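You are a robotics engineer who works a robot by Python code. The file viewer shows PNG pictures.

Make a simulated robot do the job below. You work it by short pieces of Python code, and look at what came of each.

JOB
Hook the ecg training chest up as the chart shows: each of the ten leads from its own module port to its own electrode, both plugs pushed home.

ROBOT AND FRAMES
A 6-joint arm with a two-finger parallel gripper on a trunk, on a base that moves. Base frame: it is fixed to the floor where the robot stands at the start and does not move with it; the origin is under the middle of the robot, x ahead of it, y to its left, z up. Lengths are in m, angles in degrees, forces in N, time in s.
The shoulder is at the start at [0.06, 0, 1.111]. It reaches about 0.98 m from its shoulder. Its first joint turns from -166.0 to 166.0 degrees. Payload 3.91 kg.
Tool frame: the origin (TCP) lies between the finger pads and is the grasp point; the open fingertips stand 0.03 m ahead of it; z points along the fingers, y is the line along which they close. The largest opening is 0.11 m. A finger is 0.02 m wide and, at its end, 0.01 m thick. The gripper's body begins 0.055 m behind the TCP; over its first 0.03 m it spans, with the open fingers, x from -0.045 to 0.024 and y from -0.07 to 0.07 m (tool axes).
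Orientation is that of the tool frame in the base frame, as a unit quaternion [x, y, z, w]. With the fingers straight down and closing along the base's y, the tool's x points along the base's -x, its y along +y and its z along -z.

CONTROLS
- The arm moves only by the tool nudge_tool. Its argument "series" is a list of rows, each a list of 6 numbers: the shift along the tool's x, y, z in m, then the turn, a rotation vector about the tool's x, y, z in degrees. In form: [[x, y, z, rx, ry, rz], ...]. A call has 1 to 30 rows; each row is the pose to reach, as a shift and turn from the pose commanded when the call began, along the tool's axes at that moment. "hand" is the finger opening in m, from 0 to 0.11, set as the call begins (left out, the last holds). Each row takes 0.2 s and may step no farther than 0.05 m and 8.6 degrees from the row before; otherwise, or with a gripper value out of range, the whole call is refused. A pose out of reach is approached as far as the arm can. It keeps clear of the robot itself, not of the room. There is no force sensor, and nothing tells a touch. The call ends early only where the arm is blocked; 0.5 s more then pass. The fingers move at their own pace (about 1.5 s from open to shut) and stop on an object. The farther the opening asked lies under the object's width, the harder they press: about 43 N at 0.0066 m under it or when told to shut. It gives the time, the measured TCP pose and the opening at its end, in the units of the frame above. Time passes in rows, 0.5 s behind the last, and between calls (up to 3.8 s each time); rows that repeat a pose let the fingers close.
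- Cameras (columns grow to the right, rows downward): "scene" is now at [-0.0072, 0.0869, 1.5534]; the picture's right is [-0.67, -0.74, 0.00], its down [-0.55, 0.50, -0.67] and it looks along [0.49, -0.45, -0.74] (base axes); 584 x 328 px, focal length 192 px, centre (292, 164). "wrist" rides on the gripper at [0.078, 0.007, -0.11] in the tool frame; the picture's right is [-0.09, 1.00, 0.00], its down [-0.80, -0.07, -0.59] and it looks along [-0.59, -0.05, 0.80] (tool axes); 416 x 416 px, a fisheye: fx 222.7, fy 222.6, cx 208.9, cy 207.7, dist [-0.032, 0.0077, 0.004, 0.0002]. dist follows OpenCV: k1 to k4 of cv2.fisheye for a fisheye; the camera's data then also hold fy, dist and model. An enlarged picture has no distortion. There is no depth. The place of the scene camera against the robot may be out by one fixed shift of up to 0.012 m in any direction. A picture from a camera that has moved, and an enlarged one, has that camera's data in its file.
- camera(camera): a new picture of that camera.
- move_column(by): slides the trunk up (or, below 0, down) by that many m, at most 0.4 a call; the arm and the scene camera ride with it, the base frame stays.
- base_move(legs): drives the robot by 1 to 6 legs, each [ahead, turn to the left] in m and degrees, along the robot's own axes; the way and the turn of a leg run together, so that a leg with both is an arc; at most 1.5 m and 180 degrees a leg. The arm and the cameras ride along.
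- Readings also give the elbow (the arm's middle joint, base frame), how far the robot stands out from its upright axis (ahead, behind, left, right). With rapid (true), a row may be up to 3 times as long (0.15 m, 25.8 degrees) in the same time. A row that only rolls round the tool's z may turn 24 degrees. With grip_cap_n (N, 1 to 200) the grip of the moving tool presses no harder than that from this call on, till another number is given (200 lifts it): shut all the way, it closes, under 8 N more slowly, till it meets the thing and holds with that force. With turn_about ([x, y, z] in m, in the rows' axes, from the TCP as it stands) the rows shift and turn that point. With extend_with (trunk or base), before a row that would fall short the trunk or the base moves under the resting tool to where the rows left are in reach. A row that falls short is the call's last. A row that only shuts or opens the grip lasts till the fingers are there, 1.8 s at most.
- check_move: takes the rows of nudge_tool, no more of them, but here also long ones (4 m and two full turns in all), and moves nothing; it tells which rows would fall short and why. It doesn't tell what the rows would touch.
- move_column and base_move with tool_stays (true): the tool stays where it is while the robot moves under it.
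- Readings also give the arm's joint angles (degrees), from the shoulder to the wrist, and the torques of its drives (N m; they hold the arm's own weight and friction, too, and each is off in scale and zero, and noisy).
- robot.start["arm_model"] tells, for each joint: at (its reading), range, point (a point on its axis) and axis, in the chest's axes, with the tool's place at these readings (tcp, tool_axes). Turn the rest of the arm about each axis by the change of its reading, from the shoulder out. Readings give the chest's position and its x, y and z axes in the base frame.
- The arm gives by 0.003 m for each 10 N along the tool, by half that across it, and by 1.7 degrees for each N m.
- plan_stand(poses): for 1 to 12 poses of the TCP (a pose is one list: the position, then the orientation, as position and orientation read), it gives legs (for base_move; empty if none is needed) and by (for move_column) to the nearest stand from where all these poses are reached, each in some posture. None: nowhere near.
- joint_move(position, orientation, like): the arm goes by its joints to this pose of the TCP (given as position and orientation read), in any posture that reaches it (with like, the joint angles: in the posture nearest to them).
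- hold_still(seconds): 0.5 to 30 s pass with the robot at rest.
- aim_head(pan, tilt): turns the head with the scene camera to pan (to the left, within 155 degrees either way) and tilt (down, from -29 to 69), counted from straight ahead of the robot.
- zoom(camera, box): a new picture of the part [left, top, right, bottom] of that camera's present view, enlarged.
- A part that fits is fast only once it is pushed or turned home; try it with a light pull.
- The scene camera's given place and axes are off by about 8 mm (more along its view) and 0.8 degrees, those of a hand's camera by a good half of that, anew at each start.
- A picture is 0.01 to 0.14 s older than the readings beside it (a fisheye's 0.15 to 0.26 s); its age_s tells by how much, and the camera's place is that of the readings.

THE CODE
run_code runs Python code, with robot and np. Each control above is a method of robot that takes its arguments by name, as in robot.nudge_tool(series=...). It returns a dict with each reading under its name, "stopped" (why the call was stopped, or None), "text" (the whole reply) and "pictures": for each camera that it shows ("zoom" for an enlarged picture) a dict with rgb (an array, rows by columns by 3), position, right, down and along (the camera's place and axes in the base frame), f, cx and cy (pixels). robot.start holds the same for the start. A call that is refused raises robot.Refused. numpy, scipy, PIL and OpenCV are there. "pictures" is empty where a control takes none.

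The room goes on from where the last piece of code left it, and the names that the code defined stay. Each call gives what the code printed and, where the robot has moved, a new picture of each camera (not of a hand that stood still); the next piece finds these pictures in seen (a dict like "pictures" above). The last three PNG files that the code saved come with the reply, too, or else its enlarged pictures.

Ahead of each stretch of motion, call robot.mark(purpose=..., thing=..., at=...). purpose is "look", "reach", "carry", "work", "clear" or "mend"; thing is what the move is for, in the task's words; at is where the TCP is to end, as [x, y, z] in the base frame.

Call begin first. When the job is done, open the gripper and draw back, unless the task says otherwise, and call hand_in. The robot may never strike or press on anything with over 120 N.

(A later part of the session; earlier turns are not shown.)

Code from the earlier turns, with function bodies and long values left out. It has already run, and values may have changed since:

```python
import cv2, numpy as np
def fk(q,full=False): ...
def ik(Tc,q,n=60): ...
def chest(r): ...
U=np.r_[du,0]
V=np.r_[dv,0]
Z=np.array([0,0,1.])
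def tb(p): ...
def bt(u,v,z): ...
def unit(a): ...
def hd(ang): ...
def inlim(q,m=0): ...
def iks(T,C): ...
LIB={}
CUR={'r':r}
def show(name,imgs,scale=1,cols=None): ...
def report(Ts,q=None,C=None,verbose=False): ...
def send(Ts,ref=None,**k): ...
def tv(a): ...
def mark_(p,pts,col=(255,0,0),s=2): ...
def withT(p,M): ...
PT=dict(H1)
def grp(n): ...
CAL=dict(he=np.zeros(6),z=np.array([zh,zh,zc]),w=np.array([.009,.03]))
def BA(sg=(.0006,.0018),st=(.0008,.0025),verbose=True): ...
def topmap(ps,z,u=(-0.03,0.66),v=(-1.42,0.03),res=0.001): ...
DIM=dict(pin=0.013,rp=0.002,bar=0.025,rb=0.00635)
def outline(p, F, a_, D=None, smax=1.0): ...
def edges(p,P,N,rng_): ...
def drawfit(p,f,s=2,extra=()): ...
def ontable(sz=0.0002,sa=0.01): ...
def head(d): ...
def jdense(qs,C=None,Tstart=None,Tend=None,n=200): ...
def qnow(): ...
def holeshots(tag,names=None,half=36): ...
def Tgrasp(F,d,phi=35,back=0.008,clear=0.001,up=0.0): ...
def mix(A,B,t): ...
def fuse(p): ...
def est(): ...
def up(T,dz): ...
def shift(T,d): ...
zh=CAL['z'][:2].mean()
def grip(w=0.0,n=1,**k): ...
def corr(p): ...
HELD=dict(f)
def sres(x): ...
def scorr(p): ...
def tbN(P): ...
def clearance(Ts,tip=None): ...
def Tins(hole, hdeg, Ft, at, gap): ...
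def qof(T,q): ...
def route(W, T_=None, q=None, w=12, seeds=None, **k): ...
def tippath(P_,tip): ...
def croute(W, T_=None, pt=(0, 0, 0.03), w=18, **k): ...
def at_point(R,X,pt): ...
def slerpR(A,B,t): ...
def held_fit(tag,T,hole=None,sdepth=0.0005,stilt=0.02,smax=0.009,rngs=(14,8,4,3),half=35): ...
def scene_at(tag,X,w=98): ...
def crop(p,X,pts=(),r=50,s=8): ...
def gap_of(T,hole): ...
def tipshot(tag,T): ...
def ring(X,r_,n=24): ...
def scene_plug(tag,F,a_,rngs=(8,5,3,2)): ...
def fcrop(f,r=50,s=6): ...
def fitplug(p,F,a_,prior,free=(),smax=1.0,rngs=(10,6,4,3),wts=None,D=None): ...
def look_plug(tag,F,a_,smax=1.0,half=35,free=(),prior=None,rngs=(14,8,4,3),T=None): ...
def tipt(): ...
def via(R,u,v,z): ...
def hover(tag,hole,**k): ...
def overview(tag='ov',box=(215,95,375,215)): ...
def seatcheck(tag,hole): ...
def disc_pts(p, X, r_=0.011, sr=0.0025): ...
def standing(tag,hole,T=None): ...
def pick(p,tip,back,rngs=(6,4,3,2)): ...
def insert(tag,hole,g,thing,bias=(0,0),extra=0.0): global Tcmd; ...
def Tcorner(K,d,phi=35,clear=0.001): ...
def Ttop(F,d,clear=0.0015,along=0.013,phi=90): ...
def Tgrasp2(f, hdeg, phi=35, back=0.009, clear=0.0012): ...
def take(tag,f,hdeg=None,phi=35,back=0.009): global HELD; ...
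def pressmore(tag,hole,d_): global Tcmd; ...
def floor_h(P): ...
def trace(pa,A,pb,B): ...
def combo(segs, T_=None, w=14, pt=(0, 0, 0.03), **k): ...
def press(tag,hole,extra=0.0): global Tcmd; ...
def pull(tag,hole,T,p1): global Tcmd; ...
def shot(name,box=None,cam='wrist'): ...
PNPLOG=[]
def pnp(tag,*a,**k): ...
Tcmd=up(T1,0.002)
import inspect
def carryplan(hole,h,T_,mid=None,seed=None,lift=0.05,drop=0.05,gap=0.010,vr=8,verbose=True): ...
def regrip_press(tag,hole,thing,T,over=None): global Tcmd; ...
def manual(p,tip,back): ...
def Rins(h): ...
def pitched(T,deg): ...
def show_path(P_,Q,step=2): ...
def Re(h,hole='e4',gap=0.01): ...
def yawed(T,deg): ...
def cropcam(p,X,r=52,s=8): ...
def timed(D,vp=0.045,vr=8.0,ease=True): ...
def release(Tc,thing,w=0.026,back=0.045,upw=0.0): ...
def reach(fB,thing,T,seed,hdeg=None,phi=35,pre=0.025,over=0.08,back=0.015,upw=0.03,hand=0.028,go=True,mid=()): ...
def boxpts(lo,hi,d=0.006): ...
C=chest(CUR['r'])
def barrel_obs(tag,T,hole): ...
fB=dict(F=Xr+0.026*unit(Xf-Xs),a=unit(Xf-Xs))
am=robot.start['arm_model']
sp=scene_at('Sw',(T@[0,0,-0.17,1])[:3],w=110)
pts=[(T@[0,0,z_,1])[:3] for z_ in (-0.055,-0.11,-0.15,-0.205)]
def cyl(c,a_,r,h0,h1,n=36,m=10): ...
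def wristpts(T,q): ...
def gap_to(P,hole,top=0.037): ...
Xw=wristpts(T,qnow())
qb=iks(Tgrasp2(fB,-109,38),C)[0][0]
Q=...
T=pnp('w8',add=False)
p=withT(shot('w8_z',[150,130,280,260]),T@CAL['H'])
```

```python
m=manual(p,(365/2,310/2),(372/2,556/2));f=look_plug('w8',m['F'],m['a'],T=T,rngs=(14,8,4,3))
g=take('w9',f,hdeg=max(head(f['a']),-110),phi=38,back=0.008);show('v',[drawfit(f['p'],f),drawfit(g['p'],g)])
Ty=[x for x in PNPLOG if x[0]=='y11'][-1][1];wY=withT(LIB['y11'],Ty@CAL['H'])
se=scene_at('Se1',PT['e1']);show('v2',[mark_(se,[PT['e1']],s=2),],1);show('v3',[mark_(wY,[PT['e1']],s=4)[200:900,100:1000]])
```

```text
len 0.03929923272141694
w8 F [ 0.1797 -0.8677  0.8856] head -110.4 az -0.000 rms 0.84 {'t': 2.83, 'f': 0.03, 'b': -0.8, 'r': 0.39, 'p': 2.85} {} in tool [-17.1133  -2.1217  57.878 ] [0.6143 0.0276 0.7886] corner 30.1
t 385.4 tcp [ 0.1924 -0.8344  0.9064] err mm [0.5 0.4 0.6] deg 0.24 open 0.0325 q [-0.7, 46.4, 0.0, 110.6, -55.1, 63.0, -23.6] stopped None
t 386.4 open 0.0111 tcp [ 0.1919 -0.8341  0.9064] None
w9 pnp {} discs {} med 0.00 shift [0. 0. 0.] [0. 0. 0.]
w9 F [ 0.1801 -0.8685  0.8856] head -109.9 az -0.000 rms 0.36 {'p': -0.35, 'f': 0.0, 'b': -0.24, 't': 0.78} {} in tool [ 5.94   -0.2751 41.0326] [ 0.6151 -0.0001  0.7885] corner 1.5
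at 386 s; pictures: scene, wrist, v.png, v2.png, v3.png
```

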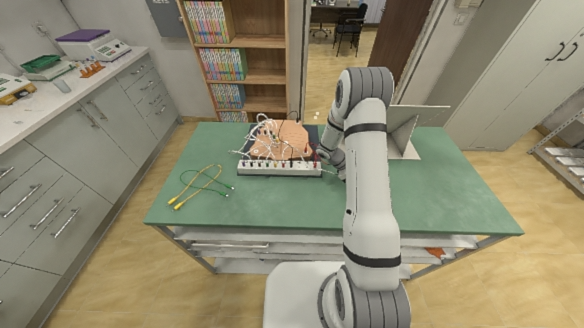

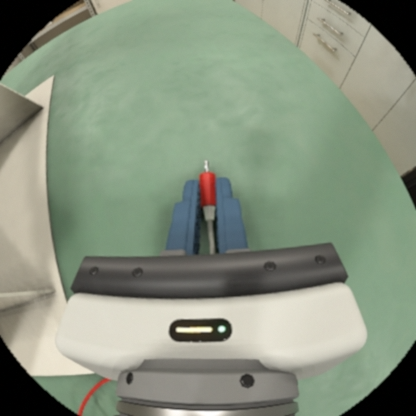

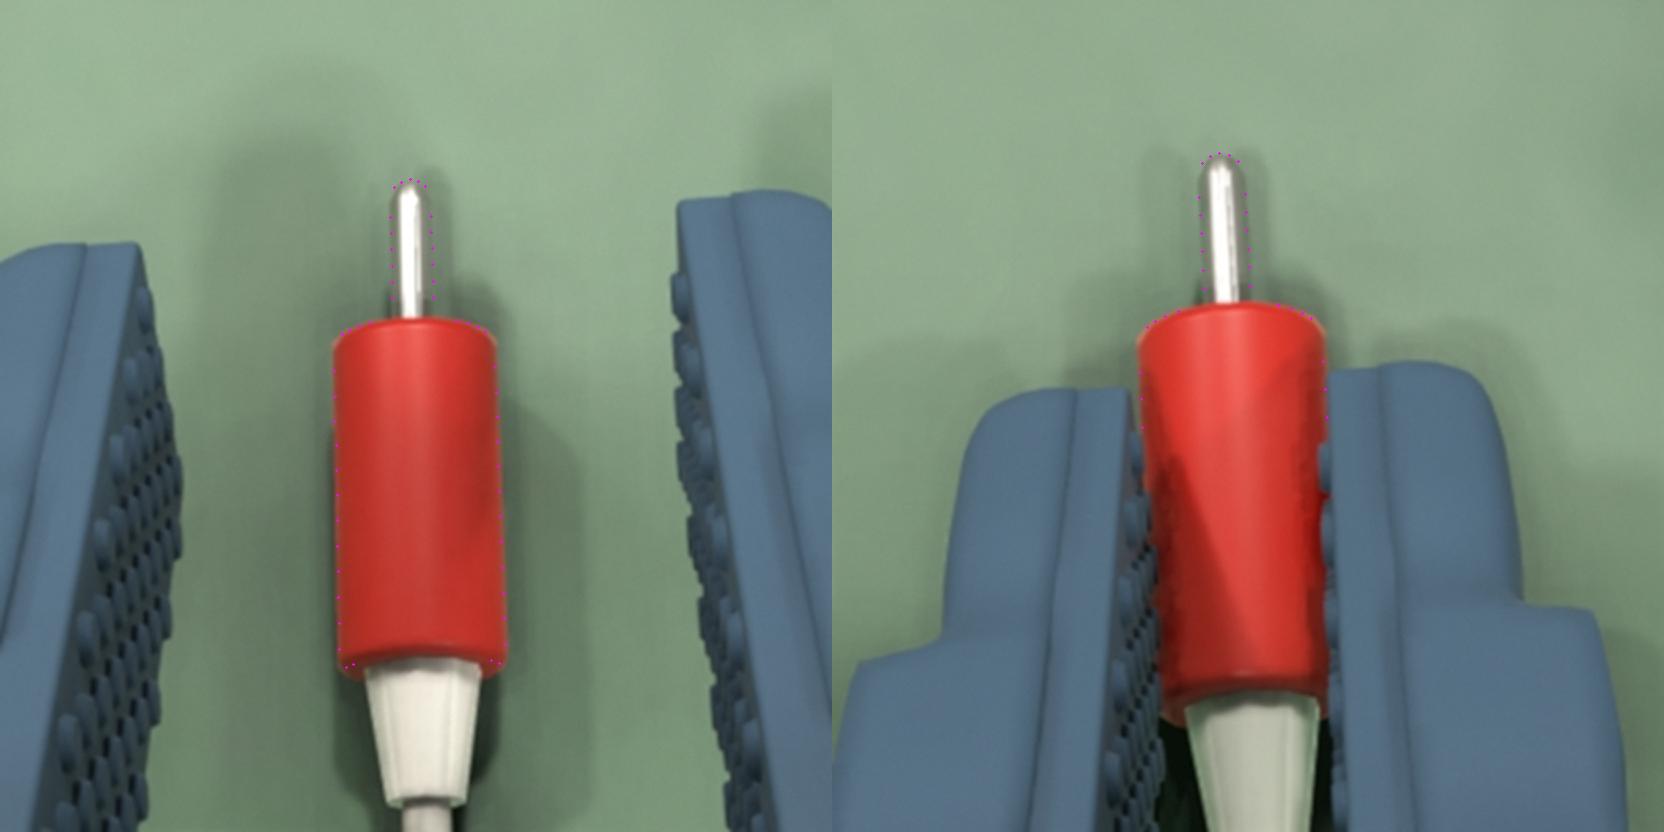

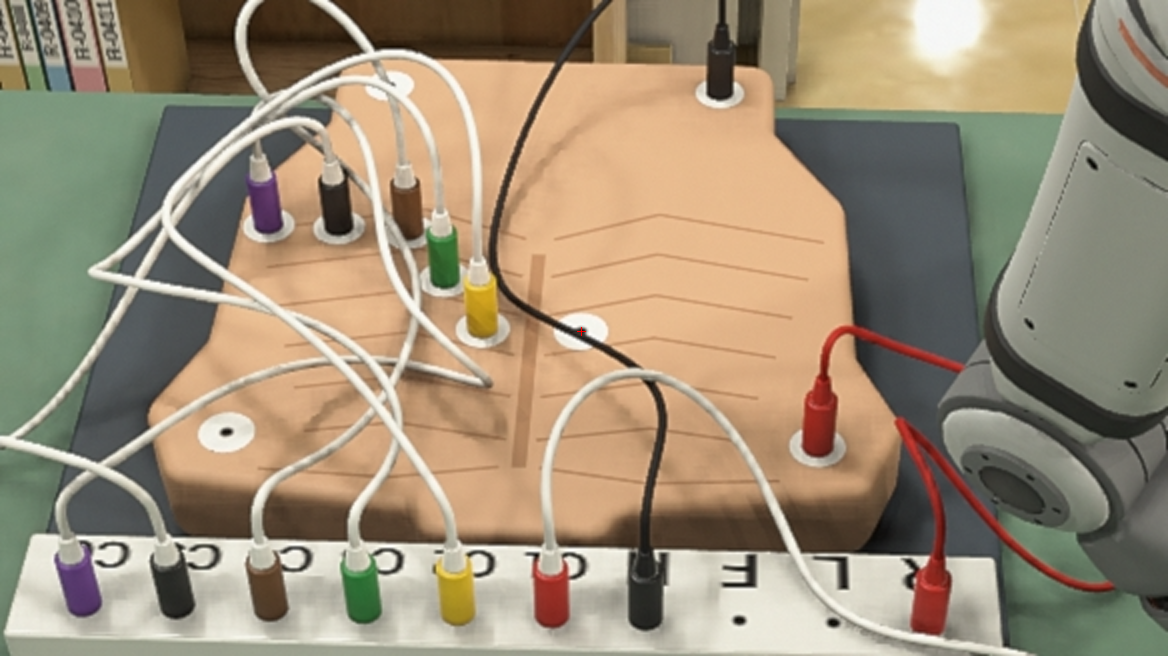

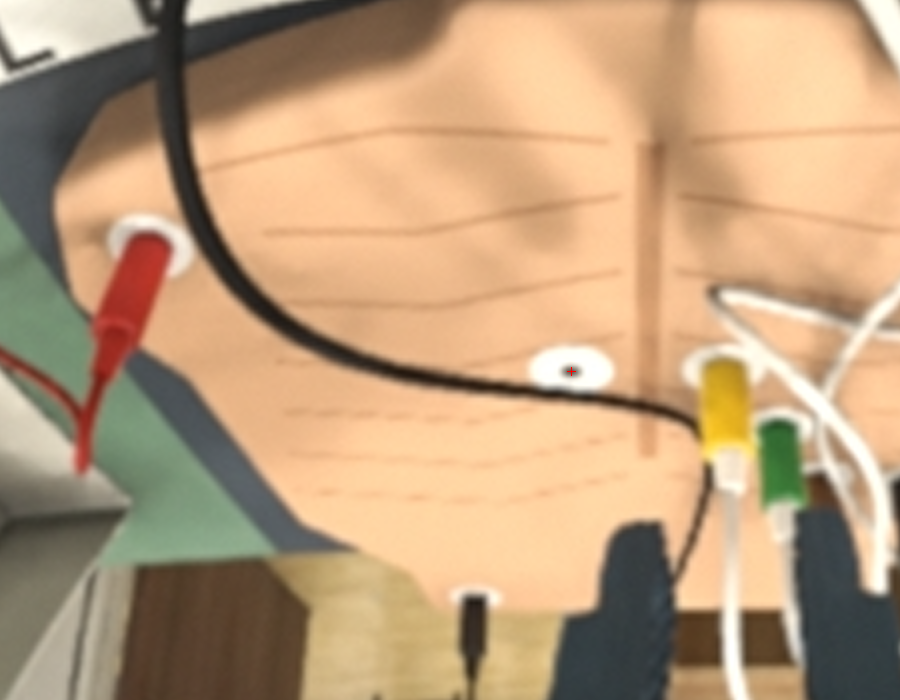

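```python
A=[((x+100)/4,(y+200)/4) for x,y in [(200,230),(260,305),(340,357),(420,378),(500,388),(570,396),(640,405),(690,422)]]
B=[(x/2,y/2) for x,y in [(650,490),(660,440),(660,405),(645,375),(610,350),(570,331),(530,310),(505,290),(493,260),(497,220)]]
Xs=trace(wY,A,se,B);print([np.round(1000*(tb(X)-tb(PT['e1']))).tolist() for X in Xs])
C=chest(CUR['r'])
for h in (-30,-15,0,10,25,40,55,70):
    Ti=Re(h,'e1');print(h,iks(Ti,C)[0][0].round(),clearance([up(Ti,-0.024)]))
```

```text
(75.0, 107.5) [ 0.2705 -0.5463  0.062 ] 0.0001
(90.0, 126.25) [ 0.2896 -0.5459  0.0588] 0.0
(110.0, 139.25) [ 0.309  -0.5404  0.0547] 0.0
(130.0, 144.5) [ 0.3237 -0.5312  0.0495] 0.0
(150.0, 147.0) [ 0.3424 -0.5208  0.0396] 0.0001
(167.5, 149.0) [ 0.3608 -0.5094  0.0296] 0.0
(185.0, 151.25) [ 0.3862 -0.4949  0.0156] 0.0001
(197.5, 155.5) [ 0.4102 -0.4819  0.0056] 0.0001
[[-122.0, -33.0, 62.0], [-103.0, -33.0, 59.0], [-84.0, -27.0, 55.0], [-69.0, -18.0, 49.0], [-50.0, -8.0, 40.0], [-32.0, 4.0, 30.0], [-7.0, 18.0, 16.0], [17.0, 31.0, 6.0]]
-30 [-26.  41.   0.  95. -59.  37. 104.] {'body': (63, 0), 'shell': (86, 0), 'cam': (19, 0), 'wrist': (97, 0)}
-15 [-23.  38.   0. 101. -68.  25.  99.] {'body': (65, 0), 'shell': (86, 0), 'cam': (15, 0), 'wrist': (80, 0)}
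0 [-19.  36.   0. 105. -77.  13.  93.] {'body': (65, 0), 'shell': (86, 0), 'cam': (15, 0), 'wrist': (80, 0)}
10 [-17.  35.   0. 106. -81.   5.  88.] {'body': (35, 0), 'shell': (66, 0), 'cam': (15, 0), 'wrist': (80, 0)}
25 [-13.  36.   0. 106.  81.   7. -89.] {'body': (47, 0), 'shell': (49, 0), 'cam': (52, 0), 'wrist': (97, 0)}
40 [ -9.  37.   0. 103.  72.  19. -96.] {'body': (65, 0), 'shell': (57, 0), 'cam': (52, 0), 'wrist': (71, 0)}
55 [  -6.   39.    0.   98.   63.   31. -101.] {'body': (65, 0), 'shell': (61, 0), 'cam': (56, 0), 'wrist': (97, 0)}
70 [  -3.   43.    0.   91.   55.   43. -106.] {'body': (65, 0), 'shell': (57, 0), 'cam': (91, 0), 'wrist': (97, 0)}
at 386 s; pictures: none, as the robot has not moved
```

```python
T_=est();Th=Re(-12,'e1',0.011)
P_,T_=combo([('c',[up(shift(T_,0.015*hd(75)),0.05)]),('j',via(Re(-50),0.21,-0.71,1.22),np.array([-10,0,0,110,-35,55,75.])),('c',[via(Re(-50),0.345,-0.61,1.17),via(Re(-25),0.388,-0.53,1.04),up(Th,0.03),Th])],T_,w=20,vp=0.042)
Q=report(P_);print(clearance(P_,tipt()));assert all(inlim(q,2) for q in Q) and len(P_)<=30
robot.mark(purpose='carry',thing='C1 lead (white, red plugs): plug to chest electrode 1',at=Th[:3,3].tolist())
send(P_,T_);g=hover('w10','e1');ov=overview('ov',(225,85,355,190));
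```

```text
31 rows; lim ok True ikerr 0.0000 maxstep [2 6 0 6 7 8 7] end [-22  37   0 102 -69  23  97]
{'body': (44, 0), 'shell': (76, 0), 'cam': (40, 30), 'wrist': (67, 0), 'tip': (11, 30)}
Traceback (most recent call last):
  File "code195", line 3, in <module>
    Q=report(P_);print(clearance(P_,tipt()));assert all(inlim(q,2) for q in Q) and len(P_)<=30
                                                    ^^^^^^^^^^^^^^^^^^^^^^^^^^^^^^^^^^^^^^^^^^
AssertionError
at 386 s; pictures: none, as the robot has not moved
```

```python
P_,T_=combo([('c',[up(shift(T_,0.015*hd(75)),0.05)]),('j',via(Re(-50),0.21,-0.71,1.22),np.array([-10,0,0,110,-35,55,75.])),('c',[via(Re(-50),0.345,-0.61,1.17),via(Re(-25),0.388,-0.53,1.04),up(Th,0.03),Th])],T_,w=20,vp=0.046,vr=8.3)
Q=report(P_);assert all(inlim(q,2) for q in Q) and len(P_)<=30
robot.mark(purpose='carry',thing='C1 lead (white, red plugs): plug to chest electrode 1',at=Th[:3,3].tolist())
send(P_,T_);g=hover('w10','e1');ov=overview('ov',(225,85,355,190));
```

```text
29 rows; lim ok True ikerr 0.0000 maxstep [2 6 0 6 8 8 7] end [-22  37   0 102 -69  23  97]
t 392.5 tcp [ 0.3764 -0.5088  0.9881] err mm [ 3.6 -0.2  0.3] deg 0.47 open 0.0112 q [-22.0, 37.7, 0.0, 101.0, -66.9, 22.4, 94.8] stopped None
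w10 pnp {'eL': 0.6, 'e1': 1.0} discs {'eL': 36, 'eR': 28, 'e1': 35, 'e2': 22, 'e3': 17, 'e4': 12, 'e5': 28, 'e6': 23} med 0.62 shift [ 0.8 -0.1 -0.3] [ 0.04 -0.06  0.  ]
w10 in tool [ 5.658  -0.3212 40.9409] [0.6217 0.0067 0.7832] was [ 5.94   -0.2751 41.0326] rms 0.65 {'p': -0.51, 'f': 1.22, 'b': 0.02, 't': -0.42}
   tip - hole mm (u,v,z) [ 2.99  0.4  11.44] lean deg (u,v) [-0.8  0.7]
at 393 s; pictures: scene, wrist, v.png, v2.png
```

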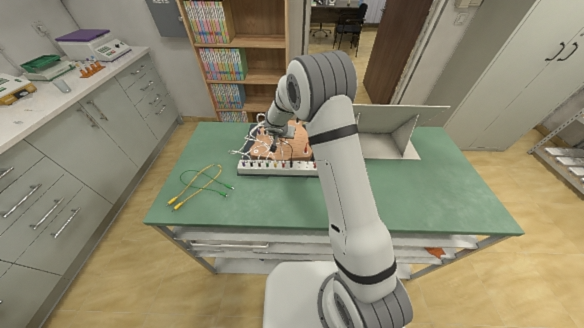

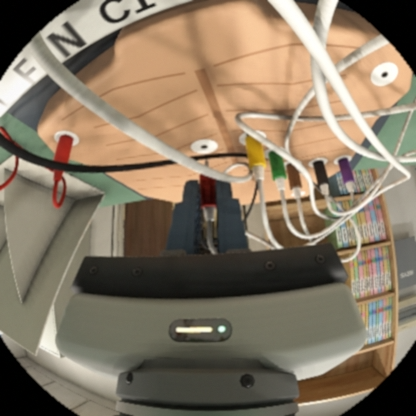

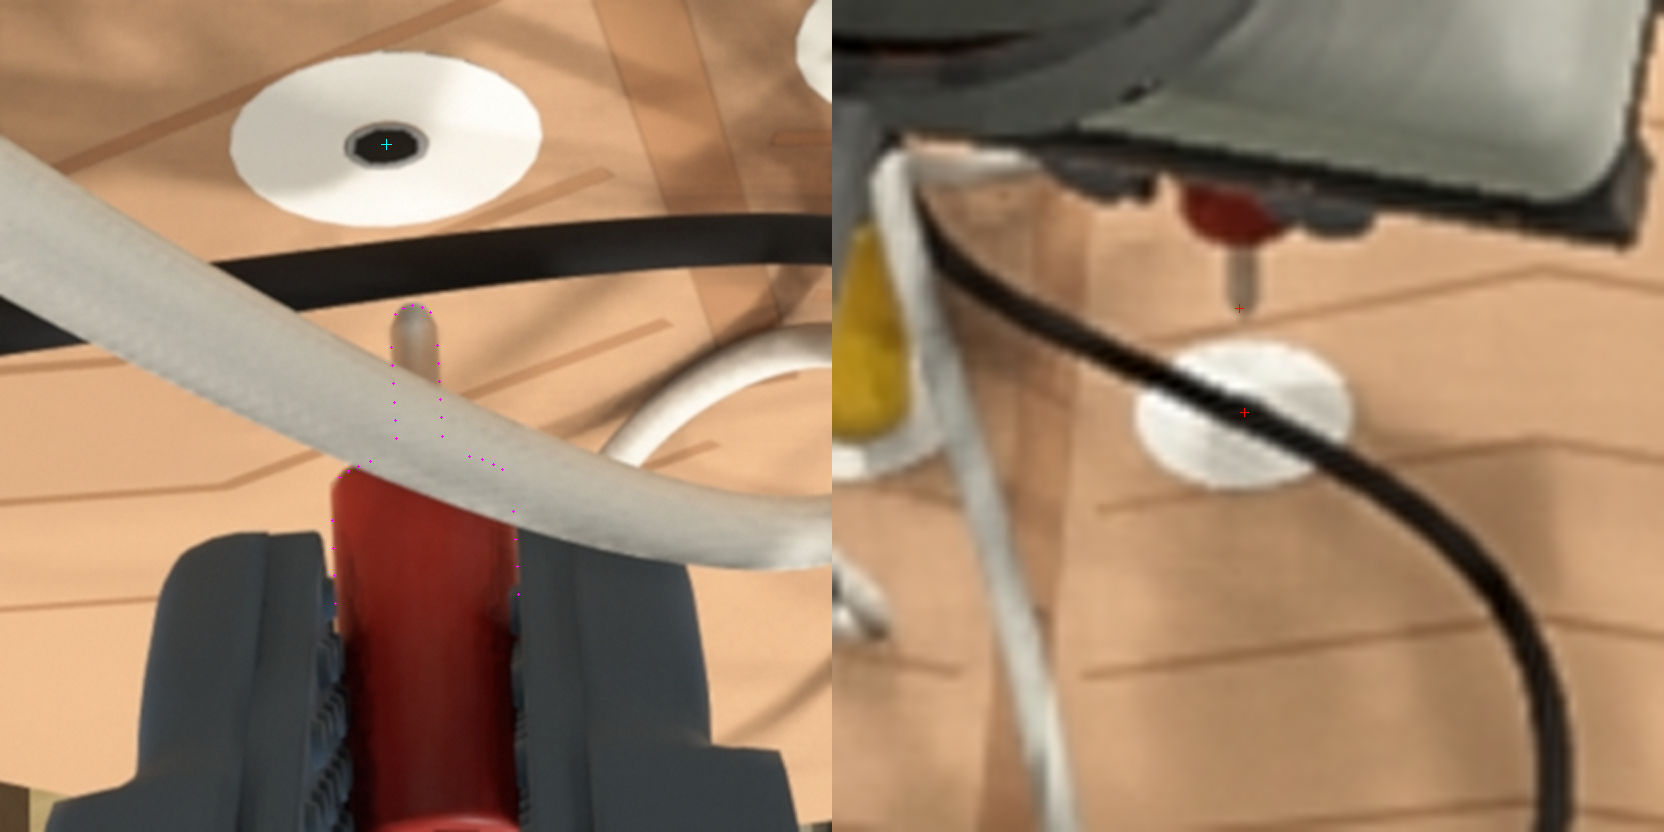

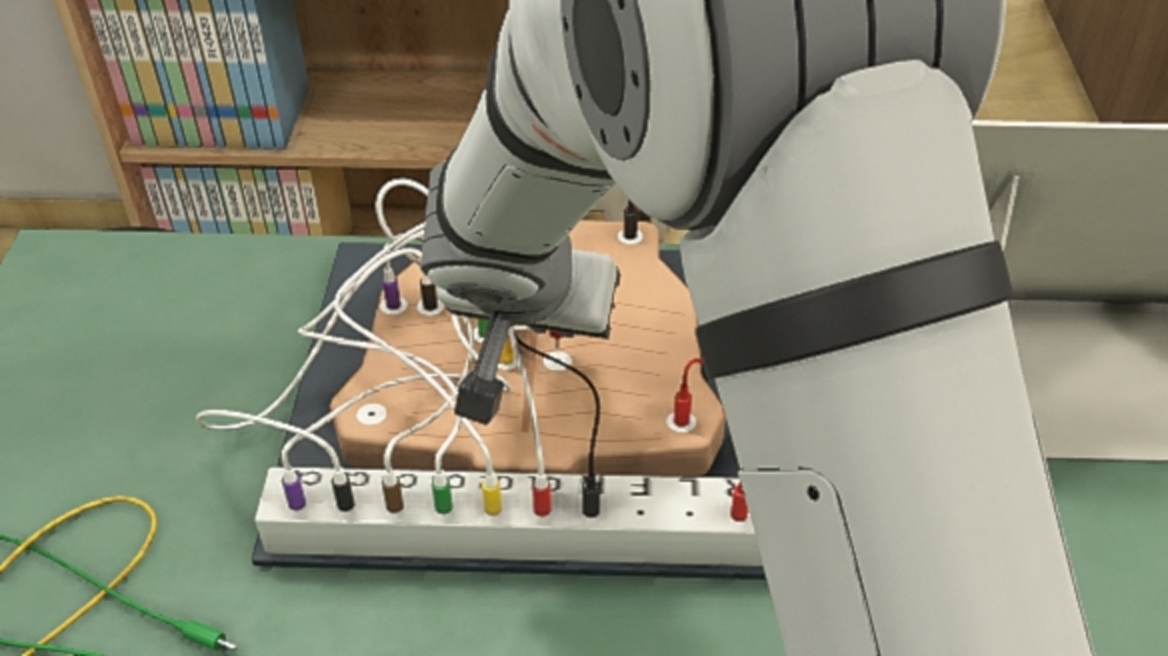

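```python
g['Ft']=HELD['Ft'].copy();g['at']=HELD['at'].copy()
T=insert('w11','e1',g,'C1 lead (white, red plugs): plug in chest electrode 1')
```

```text
t 393.9 tcp [ 0.3726 -0.5082  0.9708] err mm [-0.4  0.5  1. ] deg 0.32 open 0.011 q [-22.2, 39.0, 0.0, 102.2, -73.5, 21.7, 102.1] stopped None
w11a pnp {'eL': 2.8} discs {'eL': 24, 'e1': 32, 'e2': 23, 'e3': 19, 'e4': 16, 'e5': 27, 'e6': 18} med 0.53 shift [ 1.1 -1.1 -0.1] [0.05 0.04 0.04]
   short of cmd mm [-1.  -0.1  0.3] front - hole [-0.8  -0.15  7.2 ] tq [0.6, -17.77, 0.06, -4.11, -0.05, -0.05, -0.11]
t 395.3 tcp [ 0.3716 -0.5086  0.9635] err mm [-1.5  0.2 16.4] deg 1.80 open 0.0111 q [-22.4, 40.2, 0.0, 102.6, -81.1, 21.8, 109.9] stopped None
w11b pnp {} discs {'eL': 14, 'eR': 30, 'e2': 20, 'e3': 24, 'e4': 18, 'e5': 30, 'e6': 13} med 0.37 shift [0.7 0.1 0.2] [-0.02  0.16  0.11]
   short of cmd mm [-2.  -0.  15.5] front - hole [-0.93 -0.17  0.1 ] tq [0.29, -1.89, 0.12, 6.45, 1.34, -1.46, -0.06]
t 395.9 tcp [ 0.3727 -0.5077  0.9635] err mm [-0.4  1.1 -2.1] deg 0.33 open 0.011 q [-22.1, 39.5, 0.0, 102.2, -73.7, 21.2, 102.2] stopped None
w11c pnp {} discs {'eR': 27, 'e2': 19, 'e3': 16, 'e4': 17, 'e5': 29, 'e6': 14} med 0.63 shift [ 1.5 -1.   0.1] [ 0.15 -0.23  0.29]
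   short of cmd mm [-1.1  0.2 -2.9] front - hole [-1.06  0.19 -0.44] tq [2.42, -23.7, 0.16, -7.19, -0.61, 0.98, -0.01]
at 396 s; pictures: scene, wrist, v.png
```

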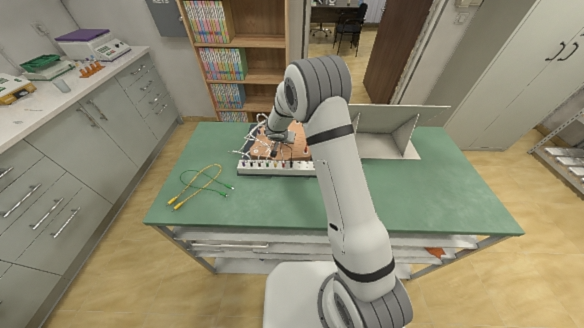

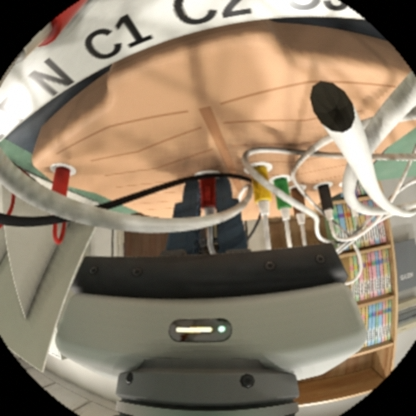

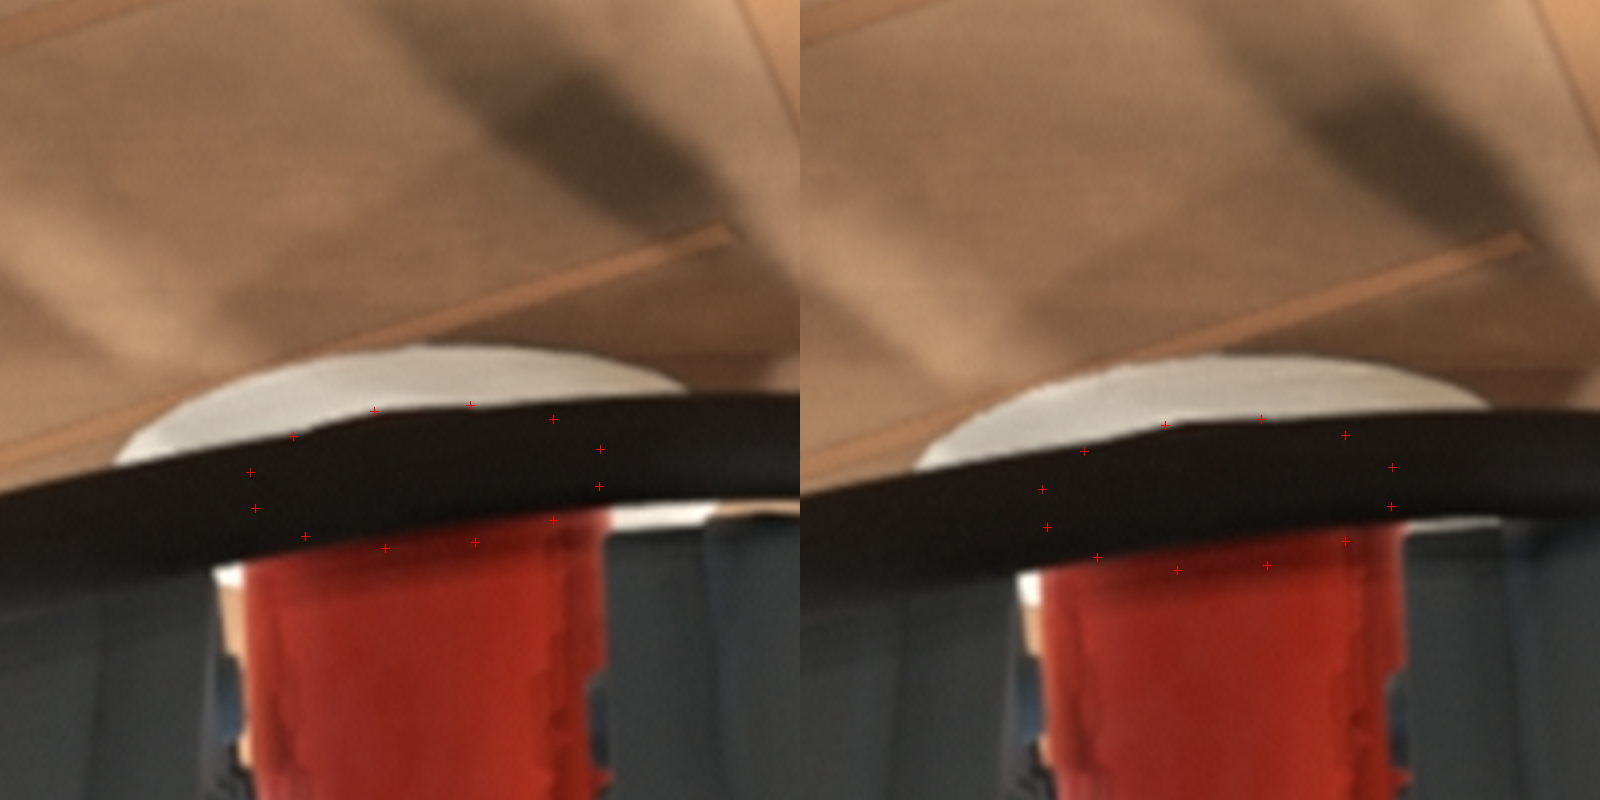

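```python
Tr=release(Tcmd,'C1 lead: electrode plug',w=0.022,back=0.055,upw=0.012)
T=pnp('w12',add=False)
fs=[standing('w12',h_,T) for h_ in ('e1','eN')]
show('v',[drawfit(x['p'],x) for x in fs]);se=scene_at('Se1',PT['e1']);show('v2',[mark_(se,ring(PT['e1'],DIM['rb'],8),s=2)])
```

```text
t 397.8 tcp [ 0.3388 -0.5023  1.0227] err mm [-1.5 -0.4  1.5] deg 0.28 open 0.022 q [-24.5, 31.2, 0.0, 106.6, -65.0, 24.5, 94.8] stopped None
w12 pnp {'F': 0.5, 'eL': 0.6, 'eF': 0.9} discs {'eL': 36, 'eR': 20, 'e1': 14, 'e2': 23, 'e3': 18, 'e4': 18, 'e5': 28, 'e6': 25} med 0.52 shift [0.7 0.3 0.7] [ 0.13 -0.07  0.02]
e1 front mm [-0.1   0.01  0.28] rear z 25.87 lean [ 0.2 -0. ]
eN front mm [0.02 0.18 0.32] rear z 25.52 lean [ 0.  -0.1]
at 398 s; pictures: scene, wrist, v.png, v2.png
```

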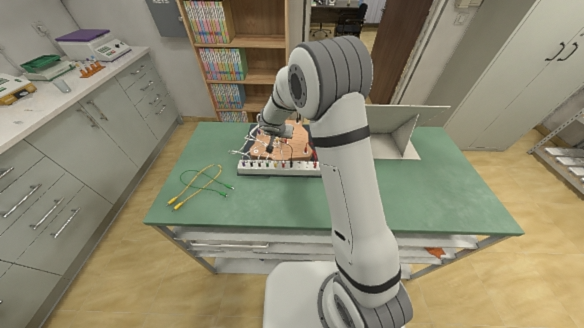

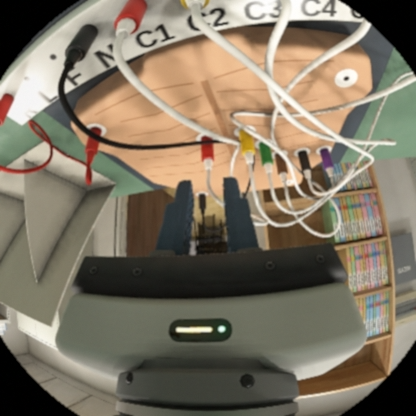

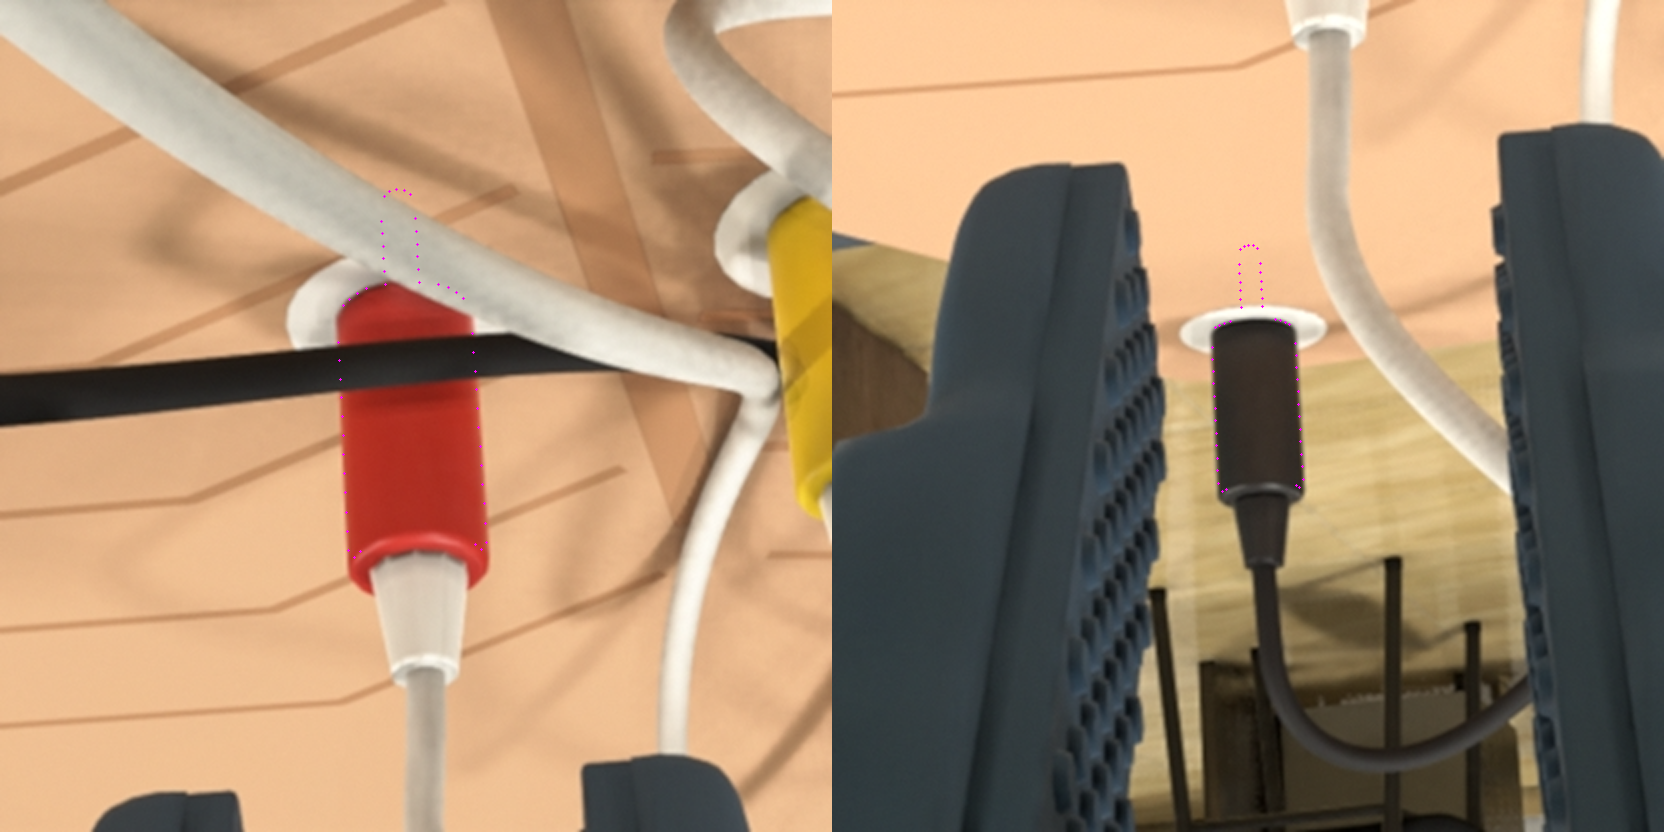

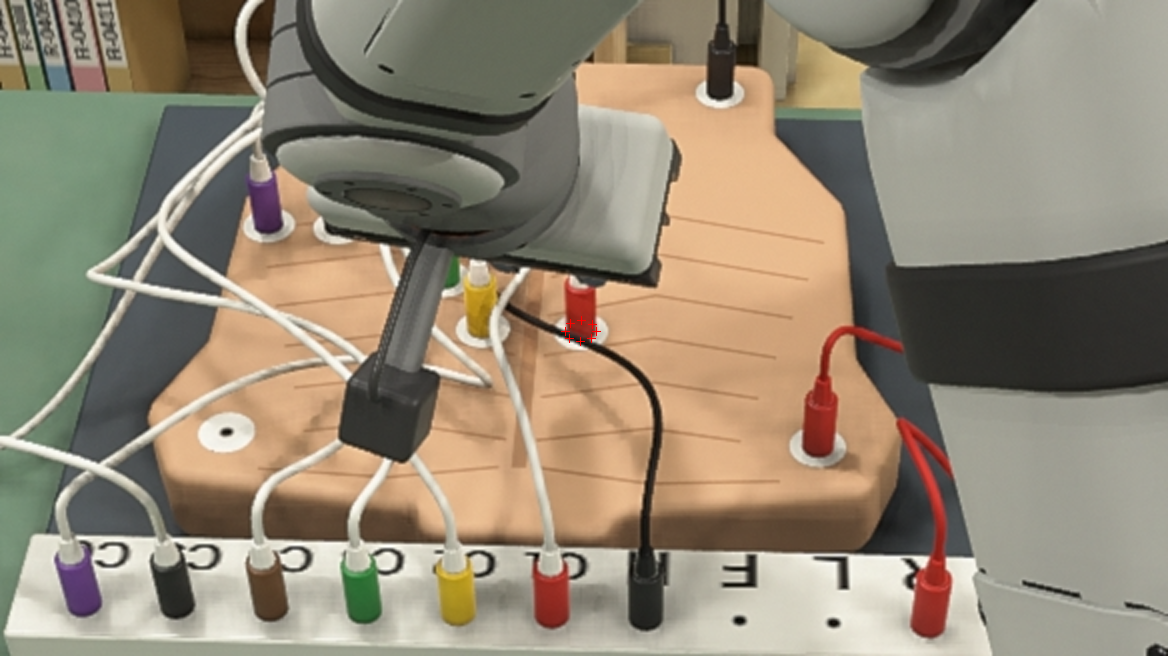

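```python
pL=scorr(shot('pL',(160,158,245,215),'scene'));show('v',[pL],2.5)
```

```text
at 398 s; pictures: v.png
```

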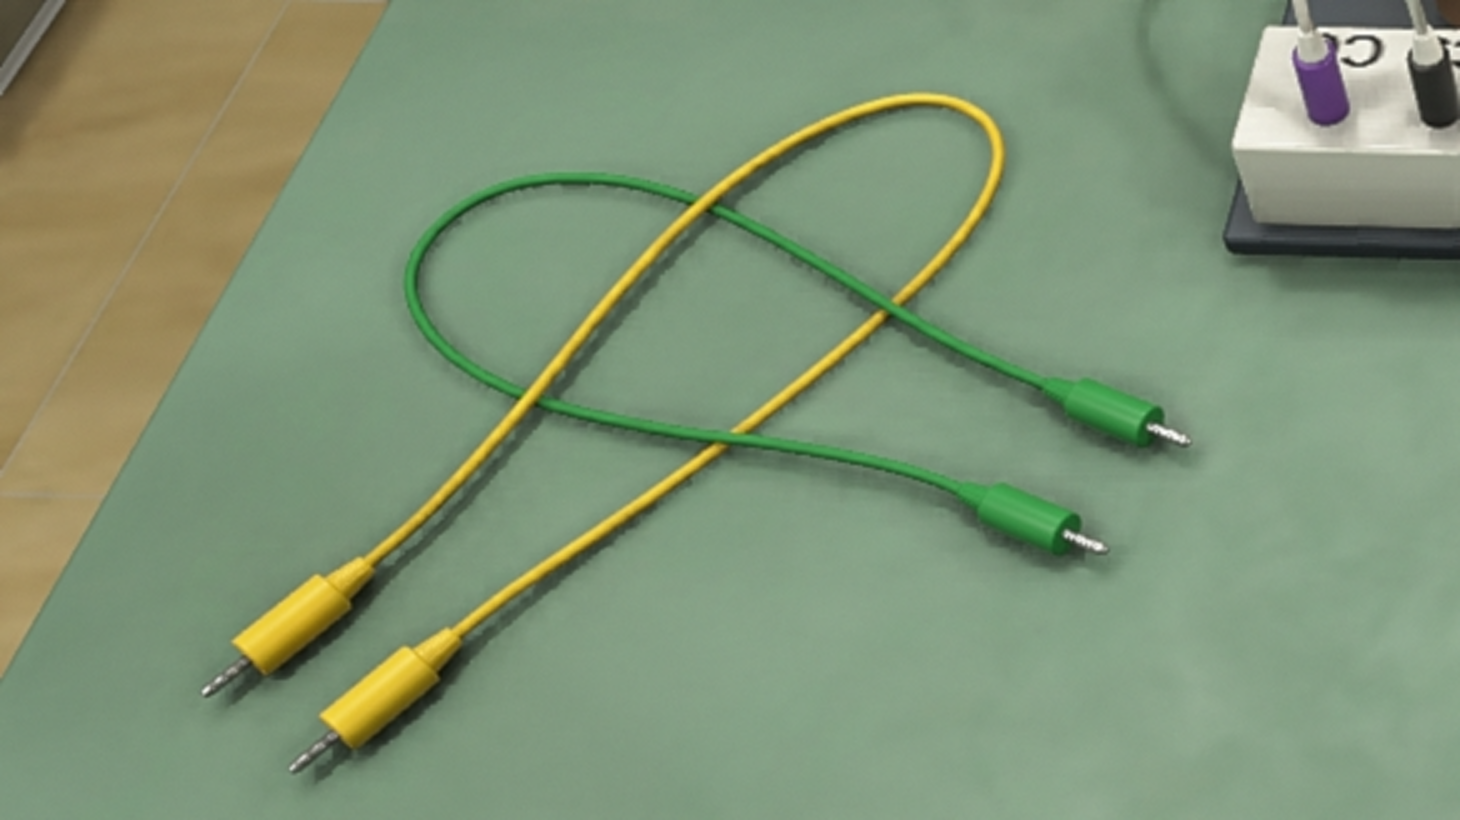

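```python
s=2.5
G1=pick(pL,(1192/s,442/s),(1072/s,397/s));G2=pick(pL,(1110/s,549/s),(987/s,502/s))
Y1=pick(pL,(203/s,694/s),(335/s,591/s));Y2=pick(pL,(290/s,771/s),(421/s,663/s))
C=chest(CUR['r'])
for f in (G1,G2,Y1,Y2):
    print(tb(f['F']),round(head(f['a']),1),round(f['rms'],2))
    for phi in (35,40,45):
        o,d=iks(Tgrasp2(f,head(f['a']),phi),C);print('   ',phi,round(d,3),[x.round().tolist() for x in o[:1]])
im=drawfit(pL,G1,s=3);show('v',[im[400:560,1230:1480],drawfit(pL,Y1,s=3)[660:860,220:470]],3)
```

```text
[ 0.1546 -0.2949  0.8856] -113.3 0.5
    35 0.77 [[-49.0, 86.0, 0.0, 22.0, -16.0, 125.0, -19.0]]
    40 0.756 [[-49.0, 78.0, 0.0, 36.0, -14.0, 114.0, -16.0]]
    45 0.741 [[-49.0, 73.0, 0.0, 45.0, -12.0, 106.0, -15.0]]
[ 0.1177 -0.2793  0.8856] -113.8 0.43
    35 0.76 [[-52.0, 81.0, 0.0, 32.0, -12.0, 120.0, -13.0]]
    40 0.746 [[-52.0, 75.0, 0.0, 42.0, -11.0, 112.0, -12.0]]
    45 0.731 [[-52.0, 71.0, 0.0, 49.0, -9.0, 104.0, -12.0]]
[ 0.0741 -0.0662  0.8856] 146.2 0.44
    35 0.722 [[-45.0, 71.0, 0.0, 53.0, 56.0, 78.0, 56.0]]
    40 0.719 [[-46.0, 69.0, 0.0, 55.0, 52.0, 74.0, 58.0]]
    45 0.715 [[-47.0, 68.0, 0.0, 56.0, 48.0, 71.0, 60.0]]
[ 0.0522 -0.0993  0.8856] 146.0 0.4
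    35 0.683 [[-45.0, 65.0, 0.0, 67.0, 57.0, 74.0, 49.0]]
    40 0.679 [[-46.0, 63.0, 0.0, 68.0, 54.0, 70.0, 52.0]]
    45 0.676 [[-47.0, 62.0, 0.0, 70.0, 50.0, 67.0, 54.0]]
at 398 s; pictures: v.png
```

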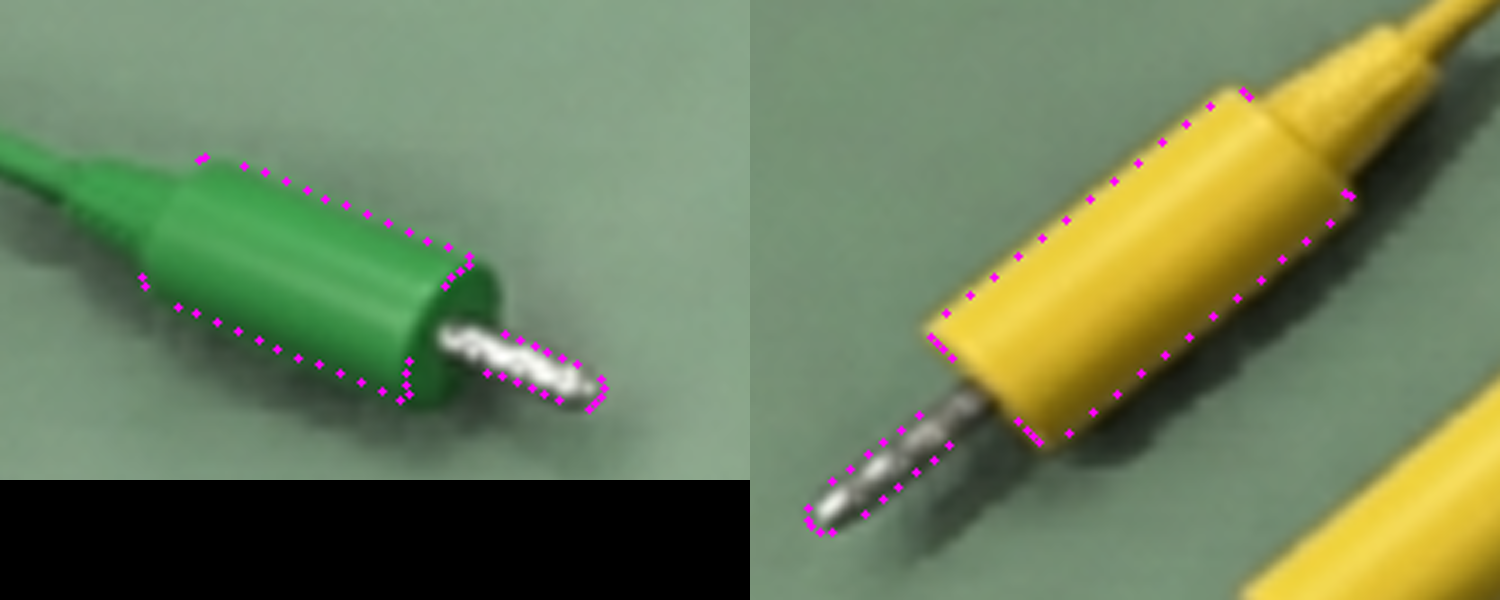

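```python
Ft45=np.array([0.0081,0,0.0401]);at45=unit([1,0,1])
for h in (-25,-15,-5,5,15,25,35):
    Ti=Tins(PT['F'],h,Ft45,at45,0.011);print(h,[x.round().tolist() for x in iks(Ti,C)[0]],iks(up(Ti,-0.035),C)[0][0].round())
Tg=Tgrasp2(G1,head(G1['a']),45,back=0.007);Tpre=up(Tg,0.025);qb=iks(Tpre,C)[0][0]
Ta=at_point(T[:3,:3],bt(0.30,-0.495,1.06),[0,0,0.03])
P_,T_=combo([('c',[Ta]),('j',up(shift(Tpre,tv([-0.01,-0.03,0])),0.075),qb),('c',[Tpre])],T,w=20,vp=0.045);Q=report(P_);print(clearance(P_,[0,0,0.03]))
for T1,q in list(zip(P_,Q))[::2]:print(tb((T1@[0,0,0.03,1])[:3]),np.round([T1[:3,2]@x for x in (U,V,Z)],2),q.round())
```

```text
-25 [[-29.0, 25.0, 0.0, 131.0, -99.0, 36.0, 146.0], [-29.0, 25.0, 0.0, 131.0, 81.0, -36.0, -34.0]] [ -29.   31.    0.  131. -105.   37.  155.]
-15 [[-26.0, 24.0, 0.0, 135.0, -115.0, 32.0, 152.0], [-26.0, 24.0, 0.0, 135.0, 65.0, -32.0, -28.0]] [ -26.   29.    0.  135. -123.   34.  161.]
-5 [[-22.0, 22.0, 0.0, 138.0, -135.0, 29.0, 160.0], [-22.0, 22.0, 0.0, 138.0, 45.0, -29.0, -20.0]] [ -22.   28.    0.  138. -142.   33.  167.]
5 [[-17.0, 22.0, 0.0, 139.0, -158.0, 27.0, 170.0], [-18.0, 22.0, 0.0, 139.0, 22.0, -27.0, -10.0]] [ -17.   27.    0.  139. -161.   32.  174.]
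15 [[-13.0, 21.0, 0.0, 140.0, -2.0, -26.0, 1.0], [-13.0, 21.0, 0.0, 140.0, 178.0, 26.0, -179.0]] [-13.  27.   0. 140.  -1. -32.   0.]
25 [[-8.0, 22.0, 0.0, 139.0, 155.0, 27.0, -169.0], [-8.0, 22.0, 0.0, 139.0, -25.0, -27.0, 11.0]] [  -8.   28.    0.  139.  159.   32. -173.]
35 [[-3.0, 23.0, 0.0, 137.0, 133.0, 29.0, -159.0], [-3.0, 23.0, 0.0, 137.0, -47.0, -29.0, 21.0]] [  -3.   28.    0.  137.  139.   33. -167.]
20 rows; lim ok True ikerr 0.0000 maxstep [4 6 0 7 5 8 8] end [-49  71   0  44 -12 108 -16]
{'body': (60, 19), 'shell': (94, 19), 'cam': (175, 0), 'wrist': (104, 19), 'tip': (32, 19)}
[ 0.3425 -0.5023  1.0137] [ 0.6  -0.13 -0.79] [-25.  29.   0. 108. -63.  26.  93.]
[ 0.2873 -0.4798  1.0538] [ 0.56 -0.2  -0.8 ] [-32.  23.   0. 110. -54.  37.  82.]
[ 0.2632 -0.4508  1.042 ] [ 0.46 -0.33 -0.82] [-38.  27.   0. 104. -46.  49.  68.]
[ 0.2405 -0.4237  1.031 ] [ 0.34 -0.43 -0.84] [-41.  32.   0.  96. -39.  61.  52.]
[ 0.2194 -0.3984  1.0207] [ 0.2  -0.5  -0.84] [-44.  38.   0.  88. -32.  71.  37.]
[ 0.1997 -0.3747  1.0111] [ 0.07 -0.56 -0.83] [-45.  43.   0.  80. -26.  81.  22.]
[ 0.1812 -0.3525  1.0021] [-0.06 -0.6  -0.8 ] [-46.  48.   0.  72. -21.  90.   8.]
[ 0.1636 -0.3313  0.9935] [-0.19 -0.63 -0.76] [-47.  54.   0.  64. -16.  99.  -5.]
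[ 0.1535 -0.3019  0.9557] [-0.28 -0.65 -0.71] [-48.  64.   0.  53. -12. 107. -16.]
[ 0.1591 -0.2846  0.9127] [-0.28 -0.65 -0.71] [-49.  71.   0.  45. -12. 108. -16.]
at 398 s; pictures: none, as the robot has not moved
```

```python
P_,T_=combo([('c',[Ta]),('j',up(shift(Tpre,tv([-0.01,-0.03,0])),0.09),qb),('c',[Tpre])],T,w=20,vp=0.045);Q=report(P_);assert all(inlim(q,2) for q in Q)
robot.mark(purpose='reach',thing='F lead (green): module plug',at=Tg[:3,3].tolist())
send(P_,T_,hand=0.028)
f=look_plug('f1',G1['F'],G1['a'],rngs=(30,20,14,8,4,3));show('v',[drawfit(f['p'],f),mark_(LIB['f1'],[],s=2)])
```

```text
21 rows; lim ok True ikerr 0.0000 maxstep [4 6 0 6 5 7 8] end [-49  71   0  44 -12 108 -16]
t 402.6 tcp [ 0.1662 -0.2644  0.9341] err mm [-1.5  0.3  1.4] deg 0.16 open 0.0281 q [-48.9, 70.7, 0.0, 45.2, -12.0, 107.5, -15.4] stopped None
f1 pnp {'L': 0.2} discs {'eL': 27} med 0.39 shift [-0.3 -0.8  0.1] [-0.04 -0.04 -0.02]
f1 F [ 0.1544 -0.2943  0.8856] head -112.9 az -0.000 rms 0.80 {'t': 2.68, 'f': 0.0, 'b': -0.79, 'r': -0.74, 'p': 1.91} {} in tool [-11.4607   0.5079  56.5474] [ 0.7063 -0.006   0.7079] corner 27.2
at 403 s; pictures: scene, wrist, v.png
```

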